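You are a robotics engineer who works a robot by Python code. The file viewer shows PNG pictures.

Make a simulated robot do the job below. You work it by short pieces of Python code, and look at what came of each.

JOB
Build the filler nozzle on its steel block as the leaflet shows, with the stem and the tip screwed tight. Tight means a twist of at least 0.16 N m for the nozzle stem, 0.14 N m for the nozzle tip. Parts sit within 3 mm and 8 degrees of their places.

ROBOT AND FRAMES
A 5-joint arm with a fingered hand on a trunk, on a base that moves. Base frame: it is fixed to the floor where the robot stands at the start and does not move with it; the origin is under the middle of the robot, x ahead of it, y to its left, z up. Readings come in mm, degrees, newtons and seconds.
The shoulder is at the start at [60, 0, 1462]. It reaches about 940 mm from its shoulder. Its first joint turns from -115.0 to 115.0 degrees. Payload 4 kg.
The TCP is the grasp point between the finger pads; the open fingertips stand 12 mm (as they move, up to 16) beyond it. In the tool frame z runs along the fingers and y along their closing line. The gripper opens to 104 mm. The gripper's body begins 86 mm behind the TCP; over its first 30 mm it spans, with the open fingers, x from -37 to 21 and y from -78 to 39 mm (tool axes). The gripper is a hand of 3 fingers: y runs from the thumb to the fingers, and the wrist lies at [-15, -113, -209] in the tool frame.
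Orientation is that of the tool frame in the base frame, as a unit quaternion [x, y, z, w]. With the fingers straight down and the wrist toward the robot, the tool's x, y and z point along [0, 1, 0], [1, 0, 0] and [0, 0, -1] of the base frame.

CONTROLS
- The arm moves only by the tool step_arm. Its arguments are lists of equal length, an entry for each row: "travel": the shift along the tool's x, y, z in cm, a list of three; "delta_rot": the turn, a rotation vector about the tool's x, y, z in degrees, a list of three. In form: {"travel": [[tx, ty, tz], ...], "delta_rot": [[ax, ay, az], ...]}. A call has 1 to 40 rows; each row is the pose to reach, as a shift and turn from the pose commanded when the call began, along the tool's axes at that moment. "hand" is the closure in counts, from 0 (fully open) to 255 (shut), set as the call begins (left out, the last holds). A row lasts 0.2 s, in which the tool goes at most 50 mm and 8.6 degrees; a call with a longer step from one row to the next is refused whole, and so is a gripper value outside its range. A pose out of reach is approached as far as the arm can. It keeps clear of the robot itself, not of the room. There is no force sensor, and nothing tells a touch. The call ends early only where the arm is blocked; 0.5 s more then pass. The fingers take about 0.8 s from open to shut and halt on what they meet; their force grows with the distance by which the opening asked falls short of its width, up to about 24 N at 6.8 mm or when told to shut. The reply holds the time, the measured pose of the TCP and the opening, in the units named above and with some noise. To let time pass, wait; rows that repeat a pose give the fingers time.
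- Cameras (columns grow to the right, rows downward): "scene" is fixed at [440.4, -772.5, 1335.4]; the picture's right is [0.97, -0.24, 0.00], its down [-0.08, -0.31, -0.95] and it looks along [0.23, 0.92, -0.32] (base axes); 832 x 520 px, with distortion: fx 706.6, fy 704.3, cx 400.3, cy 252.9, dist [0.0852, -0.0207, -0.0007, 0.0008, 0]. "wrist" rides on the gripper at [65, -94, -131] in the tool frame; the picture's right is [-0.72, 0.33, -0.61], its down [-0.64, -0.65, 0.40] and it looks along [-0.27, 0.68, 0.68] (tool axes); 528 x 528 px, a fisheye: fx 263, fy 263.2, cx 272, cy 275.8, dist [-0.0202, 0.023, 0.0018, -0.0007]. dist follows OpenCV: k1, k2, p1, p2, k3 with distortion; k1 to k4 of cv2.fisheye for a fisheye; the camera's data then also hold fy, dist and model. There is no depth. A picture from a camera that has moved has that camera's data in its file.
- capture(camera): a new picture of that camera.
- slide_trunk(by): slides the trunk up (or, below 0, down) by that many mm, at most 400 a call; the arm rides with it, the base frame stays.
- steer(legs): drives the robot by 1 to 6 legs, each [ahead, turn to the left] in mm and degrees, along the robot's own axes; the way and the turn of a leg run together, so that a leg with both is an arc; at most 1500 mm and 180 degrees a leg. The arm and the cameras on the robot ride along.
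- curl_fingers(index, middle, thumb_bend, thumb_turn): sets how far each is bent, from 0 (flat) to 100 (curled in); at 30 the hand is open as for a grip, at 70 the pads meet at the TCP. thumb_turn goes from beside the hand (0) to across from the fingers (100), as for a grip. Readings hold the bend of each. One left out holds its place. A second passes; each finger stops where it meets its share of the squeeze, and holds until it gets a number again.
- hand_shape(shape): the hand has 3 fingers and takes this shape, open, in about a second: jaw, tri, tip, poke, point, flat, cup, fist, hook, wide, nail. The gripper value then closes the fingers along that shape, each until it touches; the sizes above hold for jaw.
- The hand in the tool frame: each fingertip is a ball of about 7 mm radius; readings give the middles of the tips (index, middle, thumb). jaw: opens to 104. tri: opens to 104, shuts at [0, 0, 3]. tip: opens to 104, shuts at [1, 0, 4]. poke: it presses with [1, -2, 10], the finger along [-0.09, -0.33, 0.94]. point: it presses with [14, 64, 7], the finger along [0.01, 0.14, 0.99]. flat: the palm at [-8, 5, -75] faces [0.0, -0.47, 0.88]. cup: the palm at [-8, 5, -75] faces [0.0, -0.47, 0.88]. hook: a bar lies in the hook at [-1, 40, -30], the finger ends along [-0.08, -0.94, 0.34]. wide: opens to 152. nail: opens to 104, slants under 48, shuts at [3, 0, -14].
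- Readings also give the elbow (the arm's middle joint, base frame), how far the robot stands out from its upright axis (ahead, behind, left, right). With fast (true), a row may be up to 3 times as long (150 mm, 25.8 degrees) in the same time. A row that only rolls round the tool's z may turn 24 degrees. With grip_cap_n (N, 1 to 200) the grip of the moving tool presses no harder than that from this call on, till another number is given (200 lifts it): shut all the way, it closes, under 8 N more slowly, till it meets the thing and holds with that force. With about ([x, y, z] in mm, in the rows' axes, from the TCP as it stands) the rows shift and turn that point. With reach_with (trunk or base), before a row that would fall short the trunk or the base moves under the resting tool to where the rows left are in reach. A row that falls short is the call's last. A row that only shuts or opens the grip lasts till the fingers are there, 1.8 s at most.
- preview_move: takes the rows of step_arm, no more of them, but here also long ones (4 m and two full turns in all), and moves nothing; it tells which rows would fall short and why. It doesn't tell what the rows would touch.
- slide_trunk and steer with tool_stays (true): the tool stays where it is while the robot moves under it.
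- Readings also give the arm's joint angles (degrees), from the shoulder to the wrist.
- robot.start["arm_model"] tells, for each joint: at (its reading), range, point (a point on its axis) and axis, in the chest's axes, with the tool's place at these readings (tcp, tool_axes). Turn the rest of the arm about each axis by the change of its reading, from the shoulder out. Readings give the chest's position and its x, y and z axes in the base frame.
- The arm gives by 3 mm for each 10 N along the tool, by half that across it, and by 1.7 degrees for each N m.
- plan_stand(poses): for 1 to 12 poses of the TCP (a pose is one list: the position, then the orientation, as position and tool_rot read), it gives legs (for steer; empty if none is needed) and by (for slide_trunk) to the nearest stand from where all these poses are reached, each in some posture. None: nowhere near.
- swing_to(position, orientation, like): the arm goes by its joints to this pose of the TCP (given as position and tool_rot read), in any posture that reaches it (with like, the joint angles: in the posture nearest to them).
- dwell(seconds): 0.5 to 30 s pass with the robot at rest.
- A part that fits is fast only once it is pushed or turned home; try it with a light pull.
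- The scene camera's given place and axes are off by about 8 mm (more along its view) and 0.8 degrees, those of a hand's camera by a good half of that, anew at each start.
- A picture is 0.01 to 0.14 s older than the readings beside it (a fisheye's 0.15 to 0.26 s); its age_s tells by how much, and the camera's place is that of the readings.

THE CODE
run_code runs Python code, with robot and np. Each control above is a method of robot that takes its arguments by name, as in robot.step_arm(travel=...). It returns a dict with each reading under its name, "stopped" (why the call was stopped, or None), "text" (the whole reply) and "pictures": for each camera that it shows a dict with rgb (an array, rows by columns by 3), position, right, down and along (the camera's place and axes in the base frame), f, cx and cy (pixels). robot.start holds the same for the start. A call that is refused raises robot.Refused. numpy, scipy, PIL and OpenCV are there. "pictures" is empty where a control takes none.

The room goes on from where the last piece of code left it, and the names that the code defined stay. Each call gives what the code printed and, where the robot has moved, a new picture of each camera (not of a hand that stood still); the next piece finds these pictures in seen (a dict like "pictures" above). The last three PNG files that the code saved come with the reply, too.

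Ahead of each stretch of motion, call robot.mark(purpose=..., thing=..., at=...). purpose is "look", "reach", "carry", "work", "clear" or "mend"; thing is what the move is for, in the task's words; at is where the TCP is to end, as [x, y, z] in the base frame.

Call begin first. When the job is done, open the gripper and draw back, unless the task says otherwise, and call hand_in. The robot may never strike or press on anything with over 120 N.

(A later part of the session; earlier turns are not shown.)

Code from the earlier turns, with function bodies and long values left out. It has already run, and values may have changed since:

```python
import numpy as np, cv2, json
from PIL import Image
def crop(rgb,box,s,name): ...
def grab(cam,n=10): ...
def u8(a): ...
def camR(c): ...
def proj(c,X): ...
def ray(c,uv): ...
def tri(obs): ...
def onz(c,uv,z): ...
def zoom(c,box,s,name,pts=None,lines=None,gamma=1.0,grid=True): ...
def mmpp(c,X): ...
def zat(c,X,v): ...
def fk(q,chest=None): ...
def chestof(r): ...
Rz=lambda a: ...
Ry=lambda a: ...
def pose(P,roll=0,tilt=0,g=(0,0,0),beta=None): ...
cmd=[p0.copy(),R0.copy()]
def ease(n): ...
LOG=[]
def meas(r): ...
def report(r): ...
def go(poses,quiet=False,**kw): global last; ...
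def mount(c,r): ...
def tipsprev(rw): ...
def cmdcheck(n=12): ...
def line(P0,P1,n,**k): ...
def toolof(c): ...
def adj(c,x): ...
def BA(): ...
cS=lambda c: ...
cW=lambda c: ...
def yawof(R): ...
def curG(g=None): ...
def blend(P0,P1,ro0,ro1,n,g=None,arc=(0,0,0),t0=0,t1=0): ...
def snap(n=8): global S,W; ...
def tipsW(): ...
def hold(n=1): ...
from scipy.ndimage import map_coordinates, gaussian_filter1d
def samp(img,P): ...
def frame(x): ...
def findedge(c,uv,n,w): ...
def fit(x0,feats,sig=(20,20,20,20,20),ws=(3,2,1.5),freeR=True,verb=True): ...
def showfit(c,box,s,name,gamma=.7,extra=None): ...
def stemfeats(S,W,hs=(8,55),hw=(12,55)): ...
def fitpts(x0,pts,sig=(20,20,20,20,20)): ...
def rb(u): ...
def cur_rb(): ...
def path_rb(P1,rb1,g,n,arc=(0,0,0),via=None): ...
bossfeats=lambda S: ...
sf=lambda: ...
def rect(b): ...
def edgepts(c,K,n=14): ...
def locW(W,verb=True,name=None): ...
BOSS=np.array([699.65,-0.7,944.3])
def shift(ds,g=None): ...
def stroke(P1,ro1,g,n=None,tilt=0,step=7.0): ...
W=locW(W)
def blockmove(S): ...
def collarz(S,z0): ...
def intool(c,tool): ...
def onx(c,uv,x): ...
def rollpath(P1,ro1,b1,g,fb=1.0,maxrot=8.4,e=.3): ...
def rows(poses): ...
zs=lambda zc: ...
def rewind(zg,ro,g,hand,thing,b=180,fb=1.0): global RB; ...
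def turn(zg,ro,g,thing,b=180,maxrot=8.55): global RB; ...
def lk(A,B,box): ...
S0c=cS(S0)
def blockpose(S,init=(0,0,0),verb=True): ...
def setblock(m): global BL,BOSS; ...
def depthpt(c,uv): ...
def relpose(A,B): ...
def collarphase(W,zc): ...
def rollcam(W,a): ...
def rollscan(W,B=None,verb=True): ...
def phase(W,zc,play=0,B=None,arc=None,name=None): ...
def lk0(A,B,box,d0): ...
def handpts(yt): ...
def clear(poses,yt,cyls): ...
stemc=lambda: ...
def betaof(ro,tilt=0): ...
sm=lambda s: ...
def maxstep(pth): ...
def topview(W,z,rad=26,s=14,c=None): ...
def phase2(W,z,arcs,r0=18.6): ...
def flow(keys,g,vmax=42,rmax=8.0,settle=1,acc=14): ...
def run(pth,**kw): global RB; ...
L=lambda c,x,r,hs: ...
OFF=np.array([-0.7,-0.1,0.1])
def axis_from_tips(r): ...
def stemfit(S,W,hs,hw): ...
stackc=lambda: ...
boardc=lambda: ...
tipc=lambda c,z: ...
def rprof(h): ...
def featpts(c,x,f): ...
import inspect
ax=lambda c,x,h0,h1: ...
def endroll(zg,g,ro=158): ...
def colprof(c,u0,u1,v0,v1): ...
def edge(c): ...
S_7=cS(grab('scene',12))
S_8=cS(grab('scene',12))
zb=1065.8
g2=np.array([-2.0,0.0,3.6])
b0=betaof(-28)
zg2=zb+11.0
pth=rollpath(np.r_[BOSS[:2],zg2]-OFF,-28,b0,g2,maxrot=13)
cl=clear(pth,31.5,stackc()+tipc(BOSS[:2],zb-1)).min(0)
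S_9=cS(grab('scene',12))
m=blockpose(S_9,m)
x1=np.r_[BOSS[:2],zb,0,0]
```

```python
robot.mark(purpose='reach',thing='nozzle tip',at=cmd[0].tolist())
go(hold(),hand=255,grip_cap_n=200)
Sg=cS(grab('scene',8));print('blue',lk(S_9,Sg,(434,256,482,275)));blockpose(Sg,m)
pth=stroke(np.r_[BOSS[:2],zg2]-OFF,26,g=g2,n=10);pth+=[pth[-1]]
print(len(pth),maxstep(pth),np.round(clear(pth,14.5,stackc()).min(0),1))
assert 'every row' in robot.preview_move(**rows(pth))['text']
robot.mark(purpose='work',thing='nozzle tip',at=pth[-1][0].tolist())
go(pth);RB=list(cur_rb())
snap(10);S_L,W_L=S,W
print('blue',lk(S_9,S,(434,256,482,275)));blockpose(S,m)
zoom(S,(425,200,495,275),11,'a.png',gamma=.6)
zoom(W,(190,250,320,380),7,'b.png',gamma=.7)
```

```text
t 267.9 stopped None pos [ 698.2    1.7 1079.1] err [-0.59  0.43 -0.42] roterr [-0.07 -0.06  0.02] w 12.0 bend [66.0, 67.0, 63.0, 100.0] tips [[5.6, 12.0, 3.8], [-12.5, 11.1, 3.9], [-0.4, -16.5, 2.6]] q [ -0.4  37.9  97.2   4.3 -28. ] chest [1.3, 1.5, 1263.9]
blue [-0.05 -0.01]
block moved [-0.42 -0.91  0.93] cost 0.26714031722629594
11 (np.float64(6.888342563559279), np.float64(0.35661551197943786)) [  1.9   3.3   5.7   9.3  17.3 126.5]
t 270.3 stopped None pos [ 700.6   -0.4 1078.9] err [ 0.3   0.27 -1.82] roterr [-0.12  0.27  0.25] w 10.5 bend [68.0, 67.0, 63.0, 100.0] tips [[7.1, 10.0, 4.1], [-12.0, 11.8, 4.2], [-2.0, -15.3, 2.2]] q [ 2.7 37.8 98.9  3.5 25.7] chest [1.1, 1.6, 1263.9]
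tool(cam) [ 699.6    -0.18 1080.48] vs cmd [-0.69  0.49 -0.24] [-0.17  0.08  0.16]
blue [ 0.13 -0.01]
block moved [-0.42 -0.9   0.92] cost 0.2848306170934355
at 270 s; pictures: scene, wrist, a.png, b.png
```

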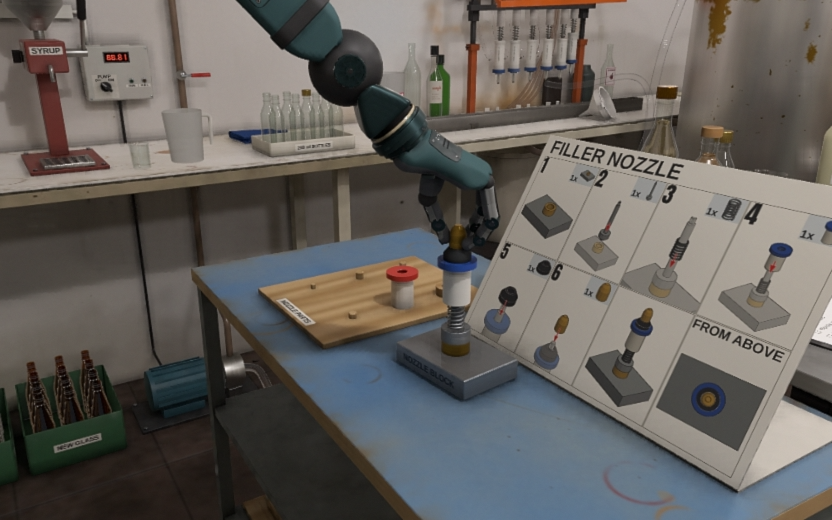

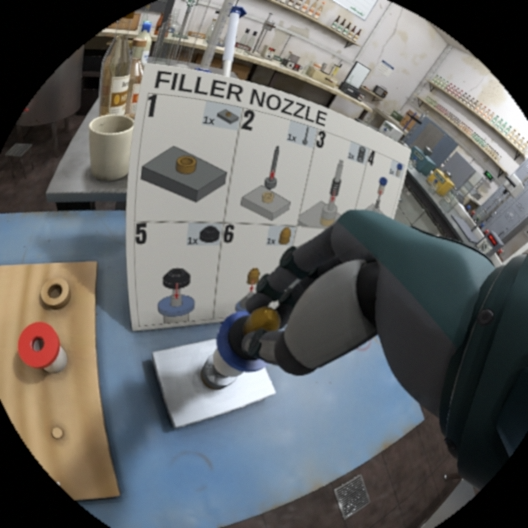

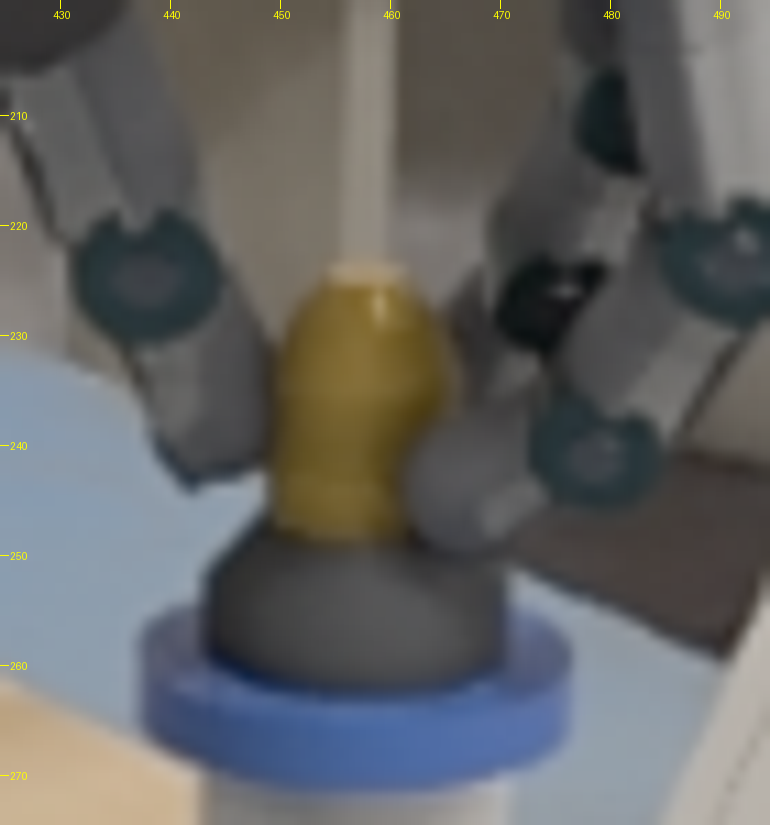

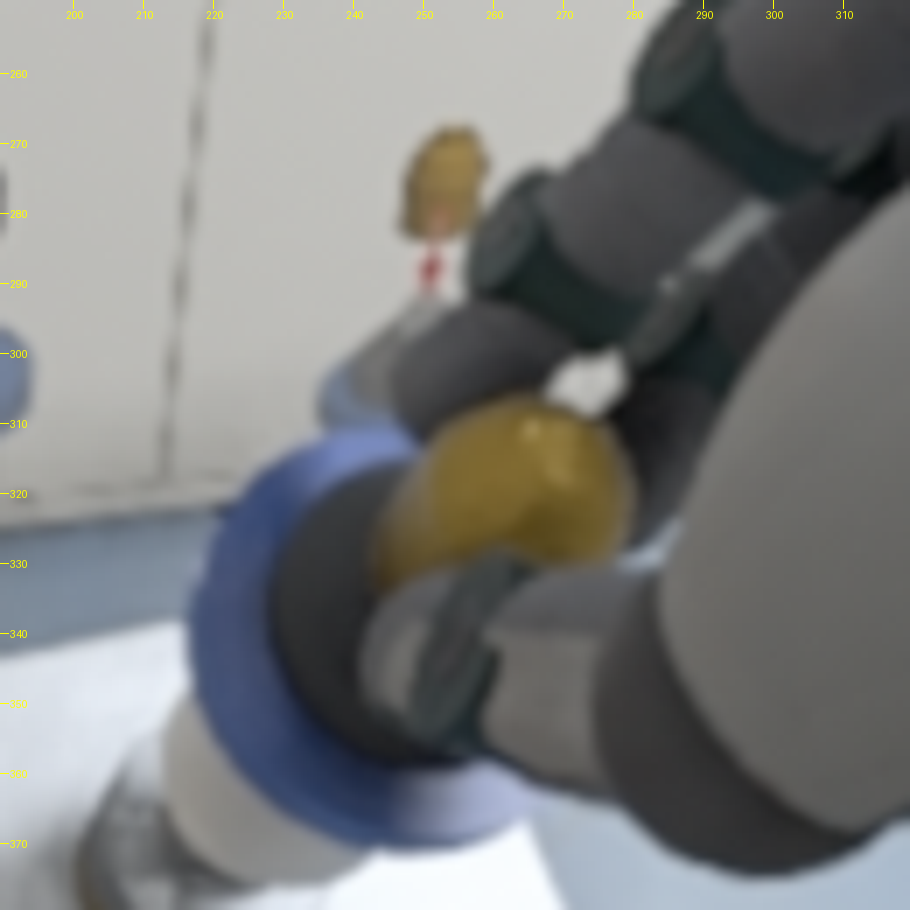

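```python
robot.mark(purpose='clear',thing='nozzle tip',at=cmd[0].tolist())
go(hold(2),hand=135)
snap(10);S_U,W_U=S,W
rv,dt=relpose(W_L,W_U)
print('torque est',rv/1.7)
print('blue',lk(S_9,S,(434,256,482,275)));m=blockpose(S,m)
for c in (S_8,S_9,S_U):
    print(np.round(colprof(c,454,461,216,228)), np.round(colprof(c,455,461,240,252)),edge(c))
zoom(S,(425,200,495,275),11,'a.png',gamma=.6)
zoom(W,(190,250,320,380),7,'b.png',gamma=.7)
```

```text
t 271.9 stopped None pos [ 698.7   -1.1 1079.6] err [-1.6  -0.43 -1.12] roterr [-0.12  0.29  0.1 ] w 49.2 bend [51.0, 51.0, 50.0, 100.0] tips [[6.3, 30.9, 4.2], [-10.9, 30.6, 3.7], [-1.2, -33.4, 2.8]] q [ 2.7 37.6 99.   3.7 25.9] chest [1.1, 1.4, 1263.9]
tool(cam) [ 699.36   -1.11 1080.55] vs cmd [-0.94 -0.45 -0.16] [0.12 0.16 0.04]
relpose: n 386 med 0.11245538064963512 rot deg [1.013, -0.254, -1.26] tcp shift [-0.49 -0.43  0.98]
torque est [ 0.6  -0.15 -0.74]
blue [ 0.14 -0.05]
block moved [-0.42 -0.92  0.93] cost 0.2925119504896068
[ 18.  18.  18.  18.  18.  20.  29.  46.  69.  88.  96. 102.] [57. 58. 60. 63. 62. 59. 54. 43. 25. 10.  2.  0.] 247.66720257234726
[ 18.  18.  18.  18.  18.  19.  22.  33.  54.  77.  93. 100.] [57. 57. 57. 59. 60. 59. 56. 49. 34. 16.  5.  1.] 248.17683881064164
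[18. 17. 17. 17. 17. 17. 20. 29. 44. 59. 68. 71.] [54. 54. 55. 56. 57. 57. 54. 47. 34. 17.  5.  1.] 248.15069860279442
at 272 s; pictures: scene, wrist, a.png, b.png
```

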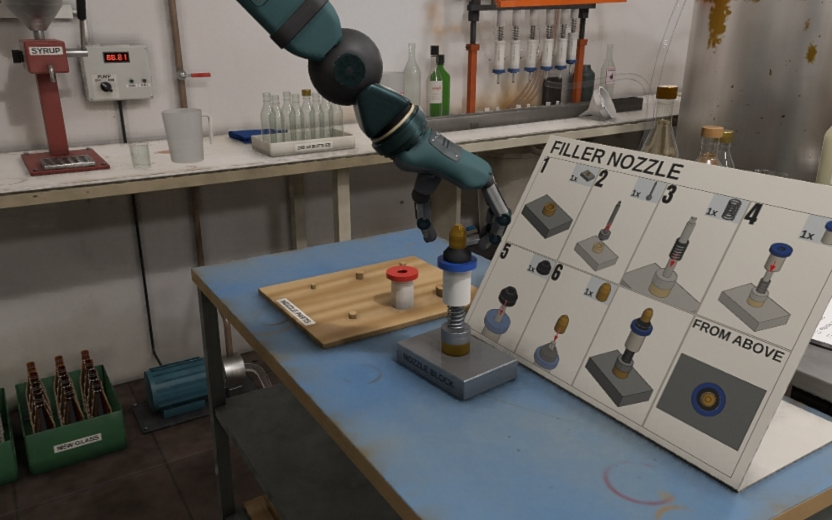

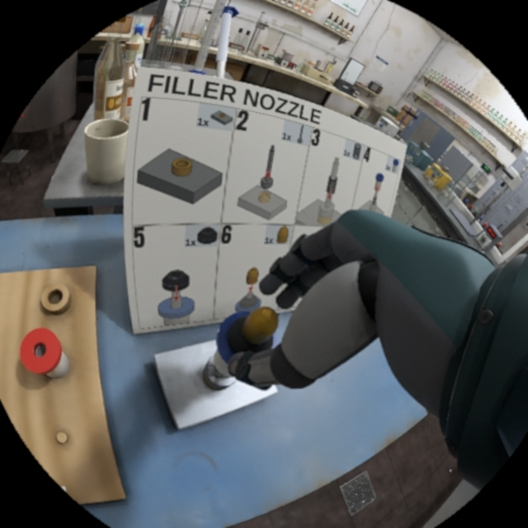

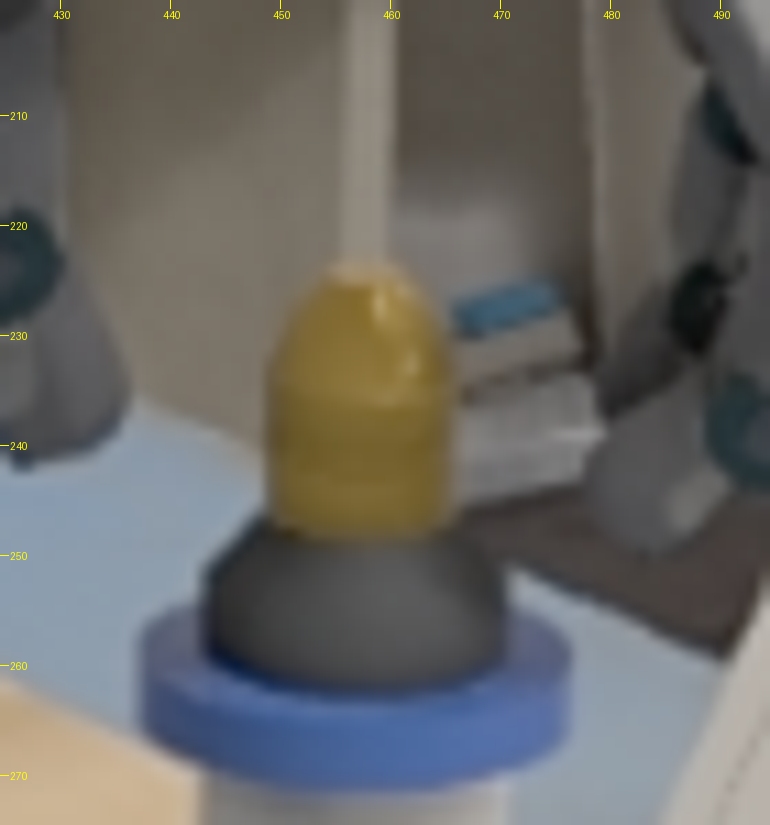

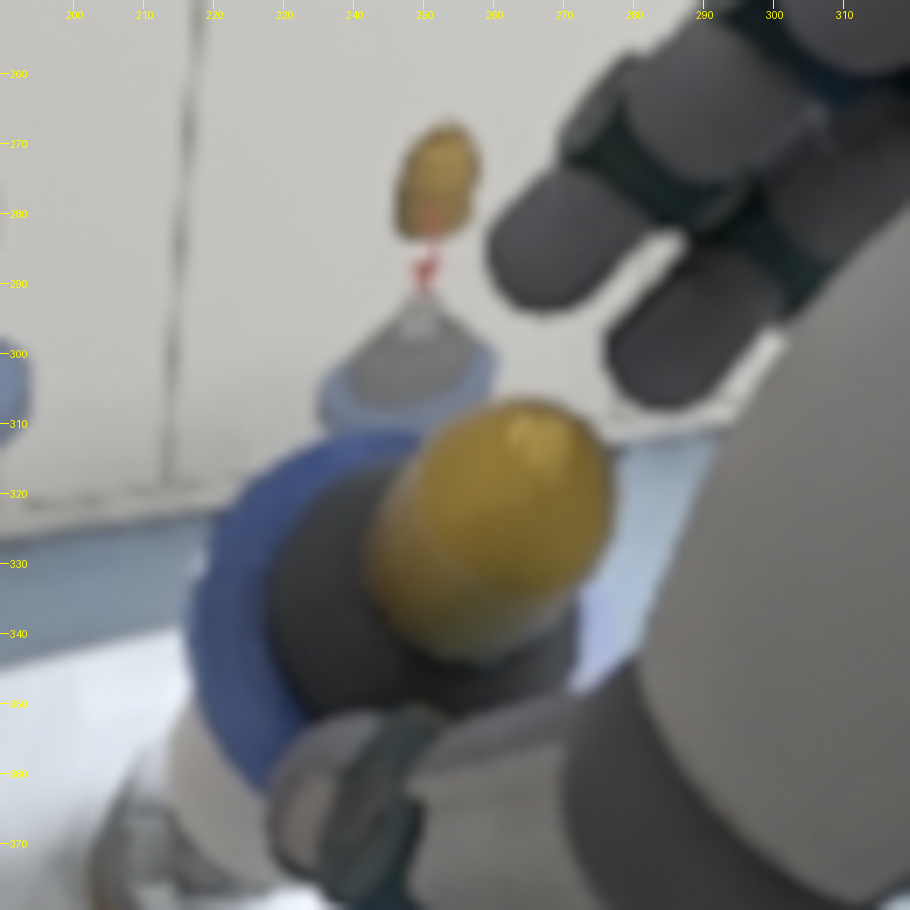

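```python
pth=rollpath(np.r_[BOSS[:2],zg2]-OFF,-24,betaof(-24),g2,maxrot=13)
cl=clear(pth,31.5,stackc()+tipc(BOSS[:2],zb-1)).min(0);print(len(pth),np.round(cl,1));assert cl.min()>3.5
robot.mark(purpose='reach',thing='nozzle tip',at=pth[-1][0].tolist())
go(pth,fast=True);RB=[-24,betaof(-24)]
go(hold(),hand=255,grip_cap_n=200)
snap(6);S_G,W_G=S,W
pth=stroke(np.r_[BOSS[:2],zg2]-OFF,26,g=g2,n=9);pth+=[pth[-1]]*3
assert 'every row' in robot.preview_move(**rows(pth))['text']
robot.mark(purpose='work',thing='nozzle tip',at=pth[-1][0].tolist())
go(pth);RB=list(cur_rb())
snap(10);S_L2,W_L2=S,W
print('blue',lk(S_U,S,(434,256,482,275)));blockpose(S,m)
rv,dt=relpose(W_L2,W_U)
print('thumb moving->held',lk(W_L,W_L2,(238,330,275,362)),'index',lk(W_L,W_L2,(246,275,285,305)))
print('thumb gripped->held',lk(W_G,W_L2,(250,330,280,362)),'index',lk(W_G,W_L2,(255,272,290,300)))
zoom(W_G,(220,260,310,375),8,'a.png',gamma=.7);zoom(W_L2,(220,260,310,375),8,'b.png',gamma=.7);zoom(W_L,(220,260,310,375),8,'c.png',gamma=.7)
```

```text
6 [ 18.9  15.2  14.8  15.6  19.3  13.7  14.9  16.9  19.4 115.7]
t 273.5 stopped None pos [ 697.8    0.6 1078.5] err [-1.2  -0.6  -1.16] roterr [-0.41 -0.05  0.33] w 49.2 bend [51.0, 51.0, 50.0, 100.0] tips [[6.3, 30.9, 4.2], [-10.9, 30.6, 3.7], [-1.2, -33.4, 2.8]] q [ -0.2  38.1  96.4   5.9 -24.4] chest [1.0, 1.5, 1263.9]
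t 275.8 stopped None pos [ 699.4    2.1 1079.4] err [ 0.4   0.9  -0.26] roterr [-0.13 -0.13  0.  ] w 13.3 bend [66.0, 66.0, 63.0, 100.0] tips [[5.9, 12.5, 3.4], [-11.4, 12.2, 4.5], [1.2, -14.6, 1.7]] q [ -0.2  38.1  96.4   5.9 -24.1] chest [1.1, 1.6, 1263.9]
tool(cam) [ 698.83    1.92 1080.47] vs cmd [-0.18  0.72  0.81] [-0.11 -0.12  0.19]
t 278.2 stopped None pos [ 701.     1.  1080.2] err [ 0.7   1.67 -0.52] roterr [-0.15  0.11  0.23] w 12.5 bend [68.0, 66.0, 63.0, 100.0] tips [[7.1, 10.0, 4.6], [-11.4, 13.6, 3.0], [-0.7, -15.3, 1.3]] q [ 2.5 37.8 98.9  3.4 25.9] chest [1.6, 0.8, 1262.5]
tool(cam) [ 701.8     0.9  1080.92] vs cmd [1.5  1.57 0.2 ] [-0.05  0.02  0.22]
blue [-0.01  0.07]
block moved [-0.42 -0.9   0.92] cost 0.2711994998118347
relpose: n 398 med 0.07787788344109003 rot deg [0.001, 0.1, -0.082] tcp shift [-0.94 -2.18  0.97]
thumb moving->held [-0.7   0.13] index [1.36 1.22]
thumb gripped->held [ 2.88 -0.34] index [-1.28  2.34]
at 278 s; pictures: scene, wrist, a.png, b.png, c.png
```

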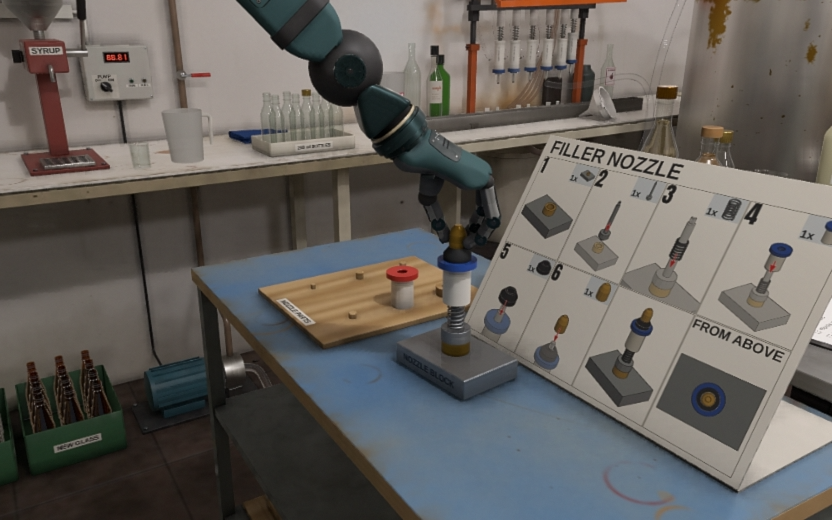

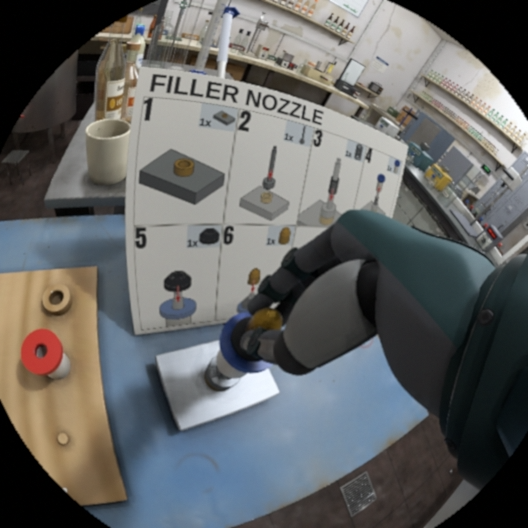

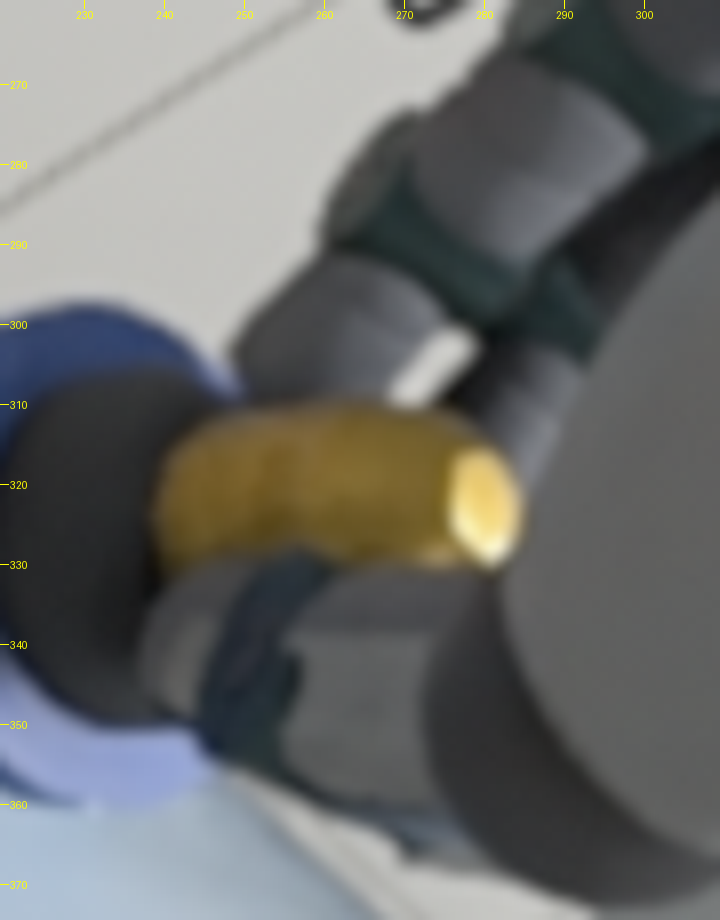

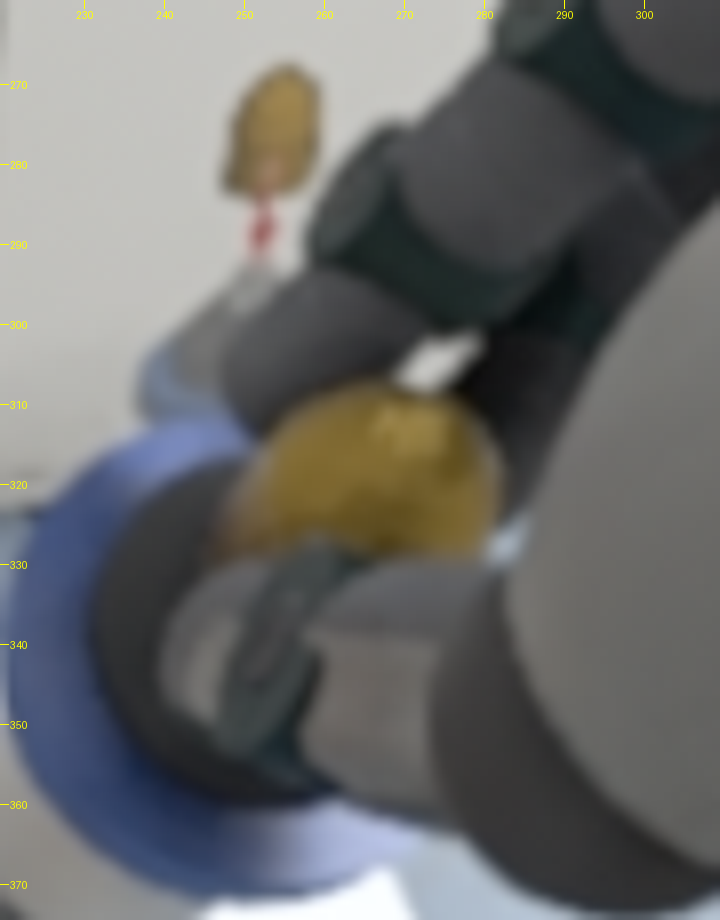

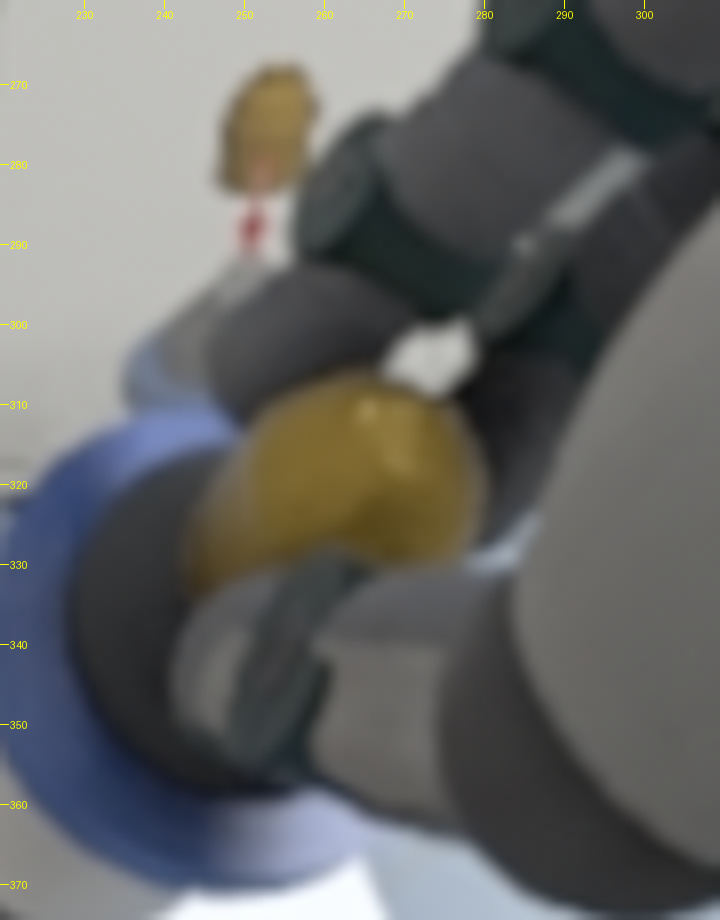

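```python
robot.mark(purpose='clear',thing='nozzle tip',at=cmd[0].tolist())
go(hold(2),hand=135)
snap(10);S_U2,W_U2=S,W
rv,dt=relpose(W_L2,W_U2)
relpose(W_U,W_U2)
print('blue',lk(S_U,S,(434,256,482,275)),'tip',lk(S_U,S,(450,222,465,250)));m=blockpose(S,m)
for c in (S_9,S_U,S_U2):
    print(np.round(colprof(c,454,461,216,228),1), np.round(colprof(c,455,461,240,252),1),edge(c))
a=zoom(S_U,(440,215,475,255),14,None,gamma=.6);b=zoom(S_U2,(440,215,475,255),14,None,gamma=.6)
im=Image.new('RGB',(a.width*2,a.height));im.paste(a,(0,0));im.paste(b,(a.width,0));im.save('a.png')
a=zoom(W_U,(235,300,285,350),11,None,gamma=.7);b=zoom(W_U2,(235,300,285,350),11,None,gamma=.7)
im=Image.new('RGB',(a.width*2,a.height));im.paste(a,(0,0));im.paste(b,(a.width,0));im.save('b.png')
```

```text
t 279.8 stopped None pos [ 701.5   -1.6 1080.4] err [ 1.2  -0.93 -0.32] roterr [ 0.02  0.11 -0.02] w 48.6 bend [51.0, 51.0, 51.0, 100.0] tips [[6.2, 31.4, 4.0], [-11.6, 31.2, 4.0], [-0.2, -32.5, 2.4]] q [ 2.7 37.7 98.9  3.6 26. ] chest [-0.0, 0.0, 1263.4]
tool(cam) [ 700.99   -0.84 1080.51] vs cmd [ 0.69 -0.17 -0.21] [-0.02  0.01 -0.01]
relpose: n 398 med 0.07700117593323341 rot deg [0.046, 0.035, -0.167] tcp shift [-0.21 -2.47  0.49]
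relpose: n 413 med 0.05975180183324369 rot deg [0.04, -0.064, -0.091] tcp shift [ 0.73 -0.28 -0.48]
blue [0.01 0.01] tip [-0.06 -0.12]
block moved [-0.41 -0.92  0.92] cost 0.2940947146592767
[17.8 17.7 17.9 17.9 18.  18.7 22.1 33.1 53.7 77.1 93.2 99.9] [57.3 56.9 57.5 58.9 60.1 59.5 56.3 48.8 34.1 16.4  4.8  0.6] 248.17683881064164
[17.5 17.1 16.9 17.  17.  17.3 20.1 29.3 44.4 58.8 67.6 71.3] [54.3 54.1 54.7 56.  56.9 56.5 53.6 46.8 33.5 16.8  5.4  0.9] 248.15069860279442
[17.2 17.3 17.3 17.1 17.  17.3 19.9 28.6 43.4 57.5 66.7 71.2] [53.9 53.7 54.4 55.7 56.7 56.2 53.4 46.4 32.8 16.2  5.   0.7] 248.1112224448898
at 280 s; pictures: scene, wrist, a.png, b.png
```

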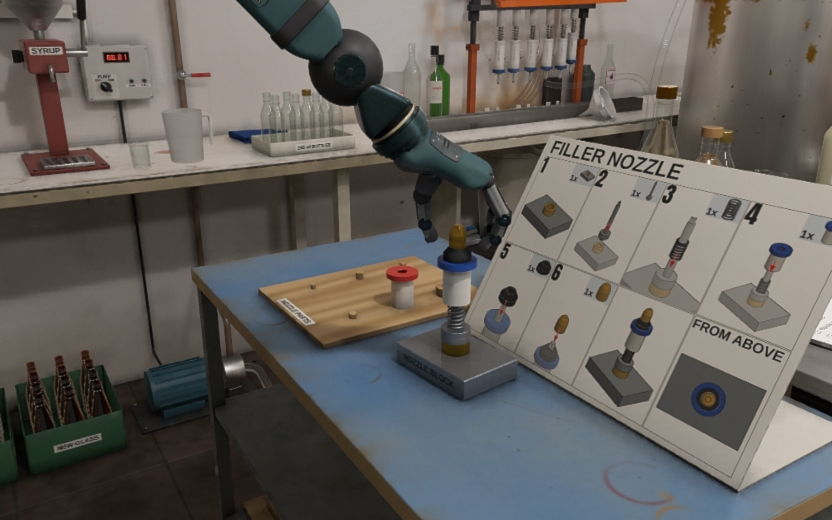

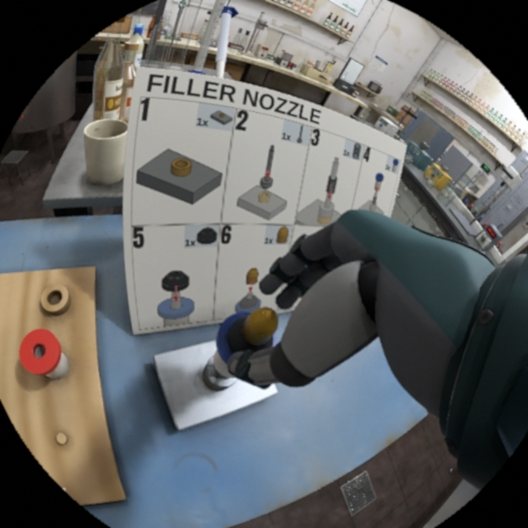

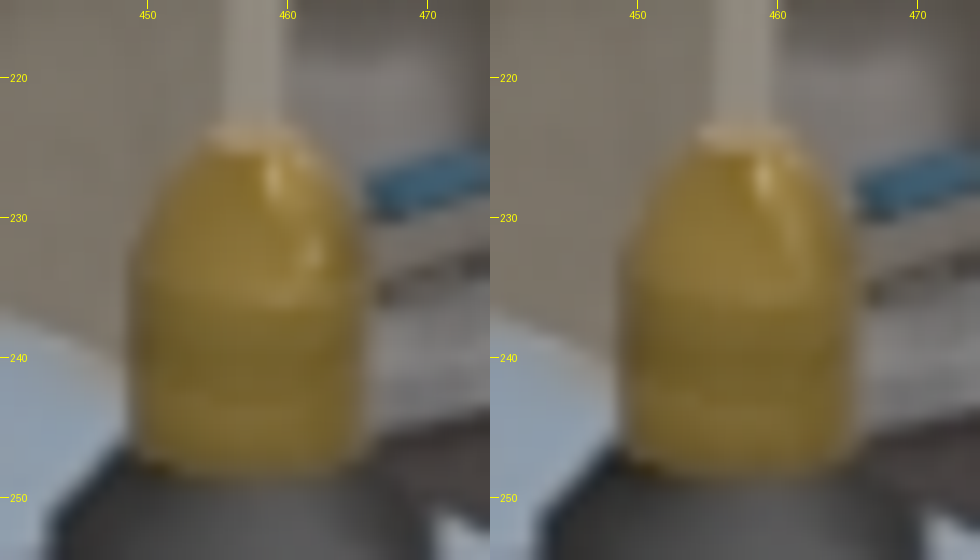

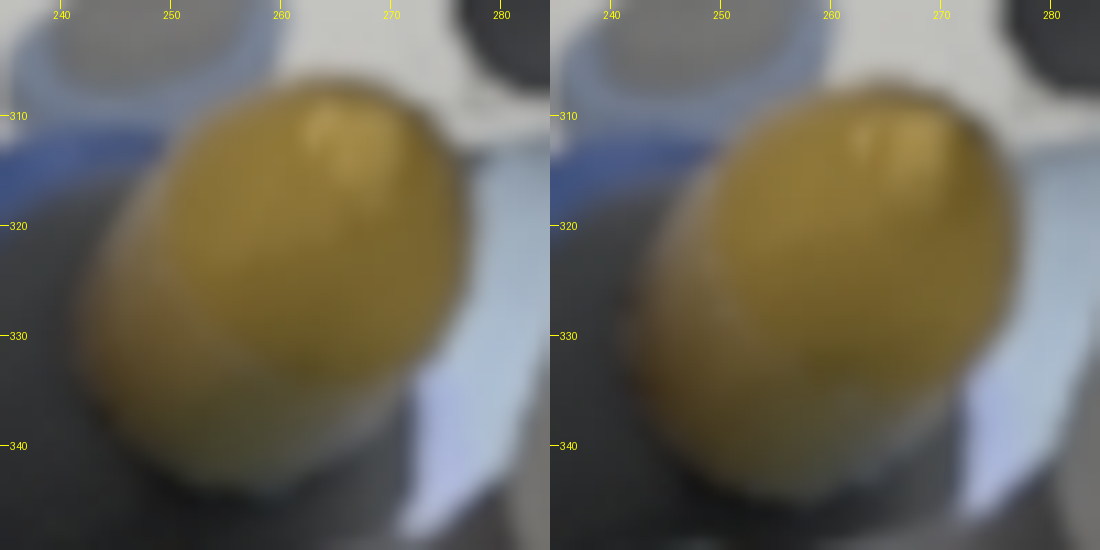

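```python
def strip(cs,box,s,name,gamma=.6):
    ims=[zoom(c,box,s,None,gamma=gamma,grid=False) for c in cs]
    im=Image.new('RGB',(sum(i.width for i in ims),ims[0].height))
    for k,i in enumerate(ims): im.paste(i,(k*i.width,0))
    im.save(name)
strip([S_8,S_9,S_U,S_U2],(436,300,476,362),8,'a.png')
from scipy.ndimage import gaussian_filter as gf
def diffim(A,B,box,s,gain=6):
    d=(np.log(B['rgb']+10)-np.log(A['rgb']+10))*gain*64+128
    return zoom(d,box,s,None,grid=False)
ims=[diffim(a,b,(425,210,490,370),5) for a,b in ((S_8,S_9),(S_9,S_U),(S_U,S_U2))]
im=Image.new('RGB',(sum(i.width for i in ims),ims[0].height))
for k,i in enumerate(ims): im.paste(i,(k*i.width,0))
im.save('b.png')
def hp(c,box,s):
    a=np.log(c['rgb'].mean(2)+10);d=(a-gf(a,2.0))*900+128
    return zoom(np.dstack([d]*3),box,s,None,grid=False)
ims=[hp(c,(235,300,285,350),10) for c in (W_U,W_U2)]
im=Image.new('RGB',(sum(i.width for i in ims),ims[0].height))
for k,i in enumerate(ims): im.paste(i,(k*i.width,0))
im.save('c.png')
```

```text
at 280 s; pictures: a.png, b.png, c.png
```

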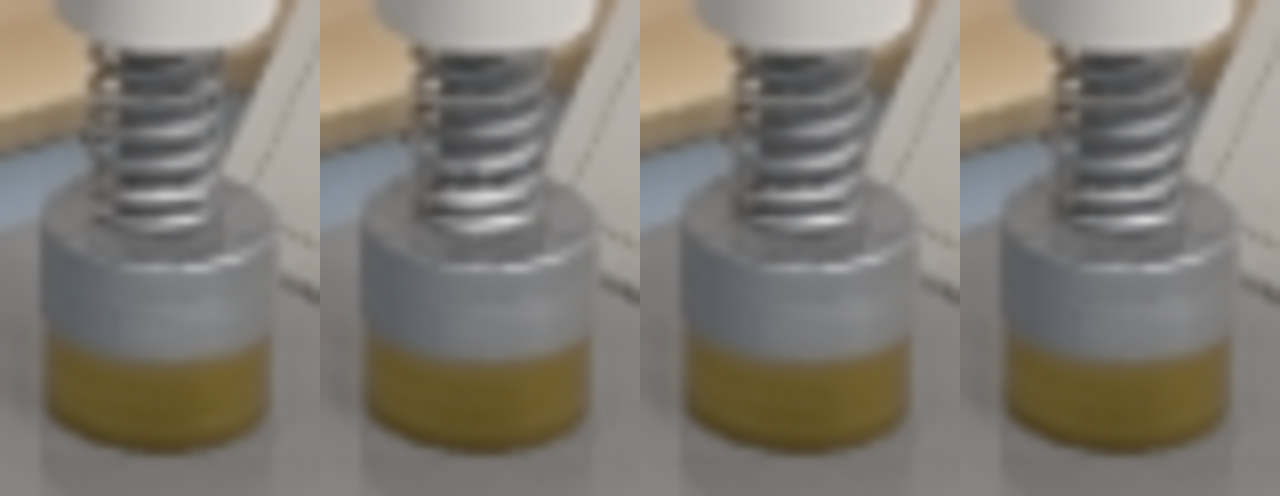

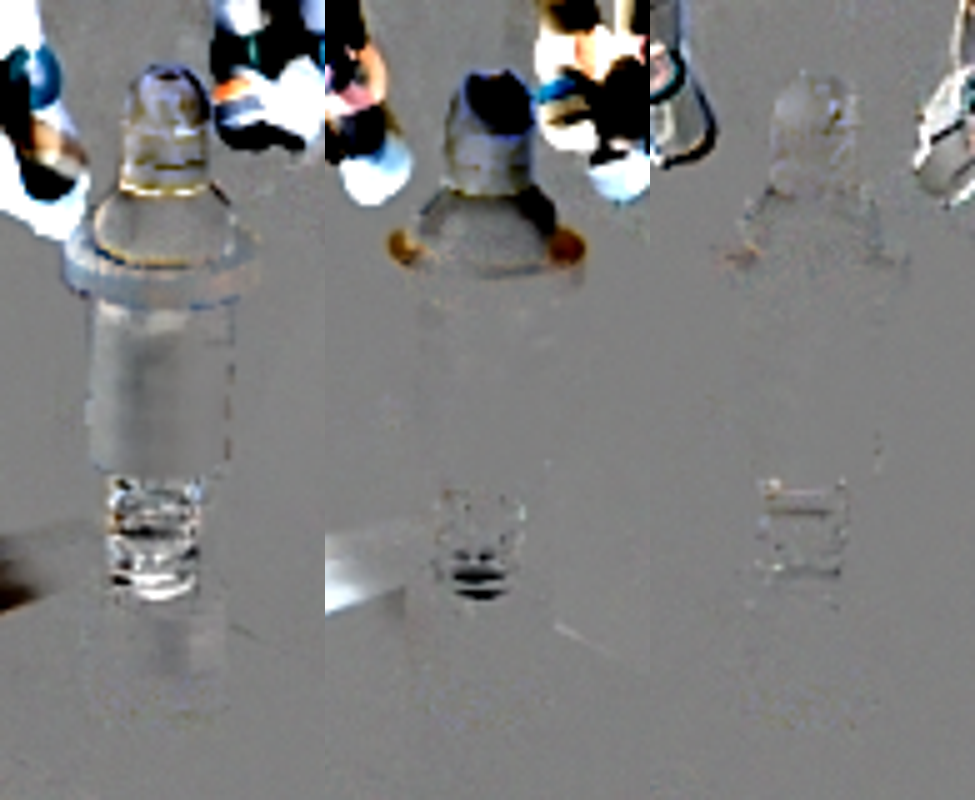

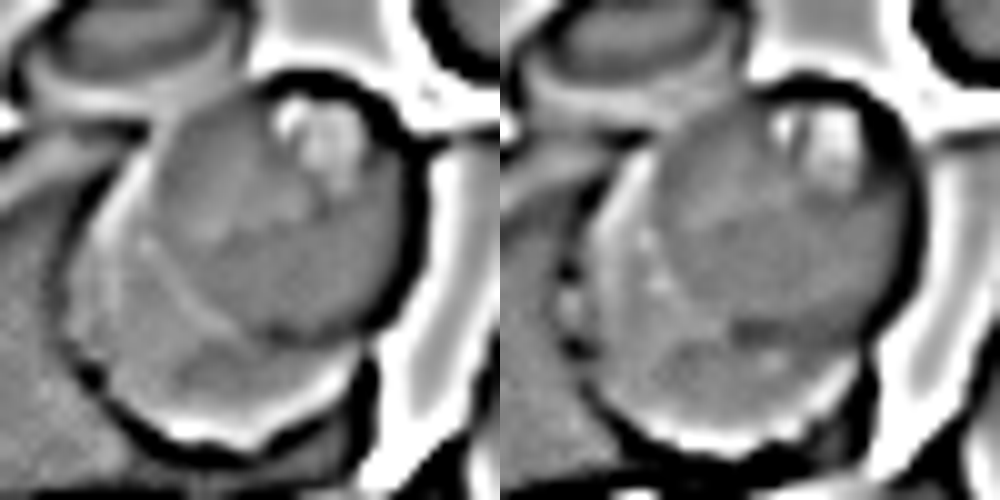

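```python
xu=np.r_[BOSS[:2],zb-1,0,0]
def tipfit(c,x0):
    return fit(x0,[(c,('prof',0,3,25,24,(1,-1)))],sig=(3,3,.01,.01,.01),ws=(3,2,1.5),verb=True)
xa=tipfit(W_U,xu);showfit(W_U,(235,300,285,350),12,'b.png')
xb=tipfit(W_U2,xu)
def unwrap(c,x,hs=np.arange(2,27,.4),da=np.arange(-100,100.1,1.)):
    a0=np.arctan2(*(c['position'][:2]-x[:2])[::-1]);A=a0+np.radians(da);r=rprof(hs)
    P=np.stack([x[0]+r[:,None]*np.cos(A),x[1]+r[:,None]*np.sin(A),x[2]+hs[:,None]+0*A],-1).reshape(-1,3)
    uv=proj(c,P);a=np.log(c['rgb'].mean(2)+10)
    return map_coordinates(a,[uv[:,1],uv[:,0]],order=3).reshape(len(hs),len(da))[::-1]
Ua,Ub=unwrap(W_U,xa),unwrap(W_U2,xb)
hpU=lambda U:U-gf(U,(3,12))
im=np.vstack([hpU(Ua)*1500+128,hpU(Ub)*1500+128,(Ub-Ua-np.mean(Ub-Ua))*1500+128])
Image.fromarray(u8(im)).resize((im.shape[1]*5,im.shape[0]*5),Image.BICUBIC).save('a.png')
A_,B_=hpU(Ua),hpU(Ub)
for rws in (slice(5,30),slice(30,58)):
    print([ (d,round(np.corrcoef(A_[rws,50:150].ravel(),B_[rws,50+d:150+d].ravel())[0,1],2)) for d in range(-48,25,3)])
```

```text
fit [ 697.65   -0.51 1064.8     0.     -0.  ] dr [0.17] sd [0.16 0.1  0.01 0.01 0.01] rms 0.36701710536312826
fit [ 698.83   -0.11 1064.8     0.      0.  ] dr [0.22] sd [0.15 0.1  0.01 0.01 0.01] rms 0.43678253236625125
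[(-48, np.float64(0.01)), (-45, np.float64(0.04)), (-42, np.float64(0.08)), (-39, np.float64(0.1)), (-36, np.float64(0.09)), (-33, np.float64(0.09)), (-30, np.float64(0.1)), (-27, np.float64(0.14)), (-24, np.float64(0.22)), (-21, np.float64(0.34)), (-18, np.float64(0.48)), (-15, np.float64(0.62)), (-12, np.float64(0.75)), (-9, np.float64(0.81)), (-6, np.float64(0.81)), (-3, np.float64(0.73)), (0, np.float64(0.59)), (3, np.float64(0.45)), (6, np.float64(0.35)), (9, np.float64(0.29)), (12, np.float64(0.25)), (15, np.float64(0.21)), (18, np.float64(0.18)), (21, np.float64(0.15)), (24, np.float64(0.13))]
[(-48, np.float64(0.01)), (-45, np.float64(0.07)), (-42, np.float64(0.15)), (-39, np.float64(0.2)), (-36, np.float64(0.22)), (-33, np.float64(0.2)), (-30, np.float64(0.12)), (-27, np.float64(0.01)), (-24, np.float64(-0.07)), (-21, np.float64(-0.09)), (-18, np.float64(-0.01)), (-15, np.float64(0.18)), (-12, np.float64(0.39)), (-9, np.float64(0.54)), (-6, np.float64(0.57)), (-3, np.float64(0.51)), (0, np.float64(0.43)), (3, np.float64(0.3)), (6, np.float64(0.1)), (9, np.float64(-0.08)), (12, np.float64(-0.13)), (15, np.float64(-0.03)), (18, np.float64(0.14)), (21, np.float64(0.28)), (24, np.float64(0.33))]
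at 280 s; pictures: b.png, a.png
```

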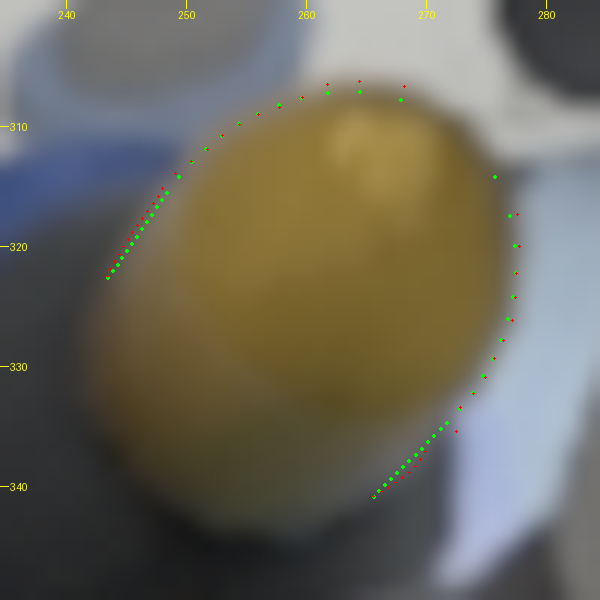

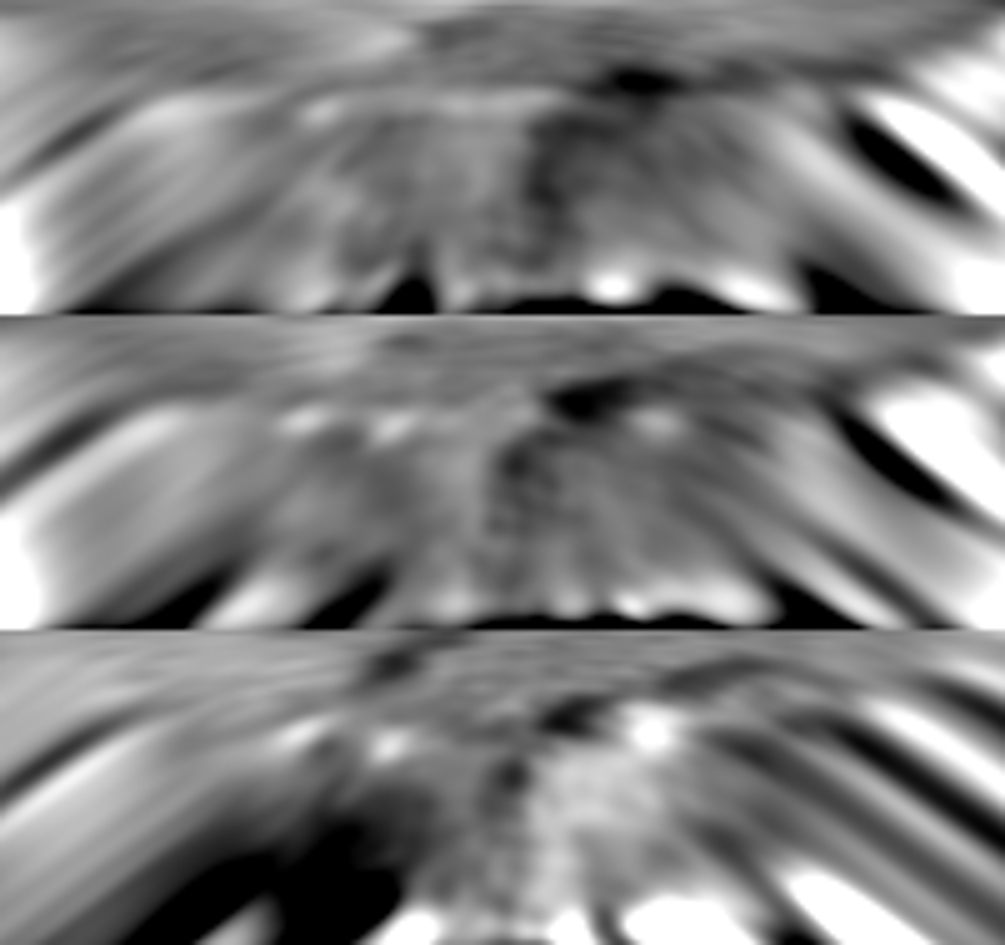

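```python
P0=curG(g2)
keys=[(P0+[-3,0,40],22,141),(P0+[-55,5,100],10,140),(P0+[-170,20,135],0,135)]
pth=flow(keys,g2,vmax=40,rmax=6,settle=0)
for yt in (31.5,59): print(len(pth),np.round(clear(pth,yt,stackc()+tipc(BOSS[:2],zb-1)).min(0),1))
robot.mark(purpose='clear',thing='filler nozzle',at=pth[-1][0].tolist())
run(pth,hand=0)
snap(10);m=blockpose(S,m)
zoom(S,(385,205,535,410),5,'a.png',gamma=.8)
zoom(S,(530,270,790,450),4,'b.png',gamma=.9)
d=np.abs(gf(S['rgb'].mean(2),1)-gf(S0c['rgb'].mean(2),1));Image.fromarray(u8(d*5)).save('c.png')
```

```text
10 [21.7 22.1 22.9 24.5 29.3 15.1 15.3 17.2 19.7 99. ]
10 [48.  45.5 44.4 43.8 43.2 42.  42.7 44.7 47.2 99. ]
t 282.3 stopped None pos [ 528.4   20.1 1215.8] err [-1.02 -0.39  0.54] roterr [ 0.21 -0.03 -0.1 ] w 97.3 bend [31.0, 30.0, 34.0, 97.0] tips [[5.8, 57.3, 3.0], [-10.6, 58.9, 4.6], [-0.7, -58.8, 1.9]] q [ -0.7  -1.2 130.7   5.6   0.1] chest [-0.2, 0.0, 1263.4]
tool(cam) [ 529.67   20.57 1216.81] vs cmd [0.26 0.08 1.55] [ 0.11 -0.09  0.01]
block moved [-0.41 -0.92  0.91] cost 0.25488121645413586
at 286 s; pictures: scene, wrist, a.png, b.png, c.png
```

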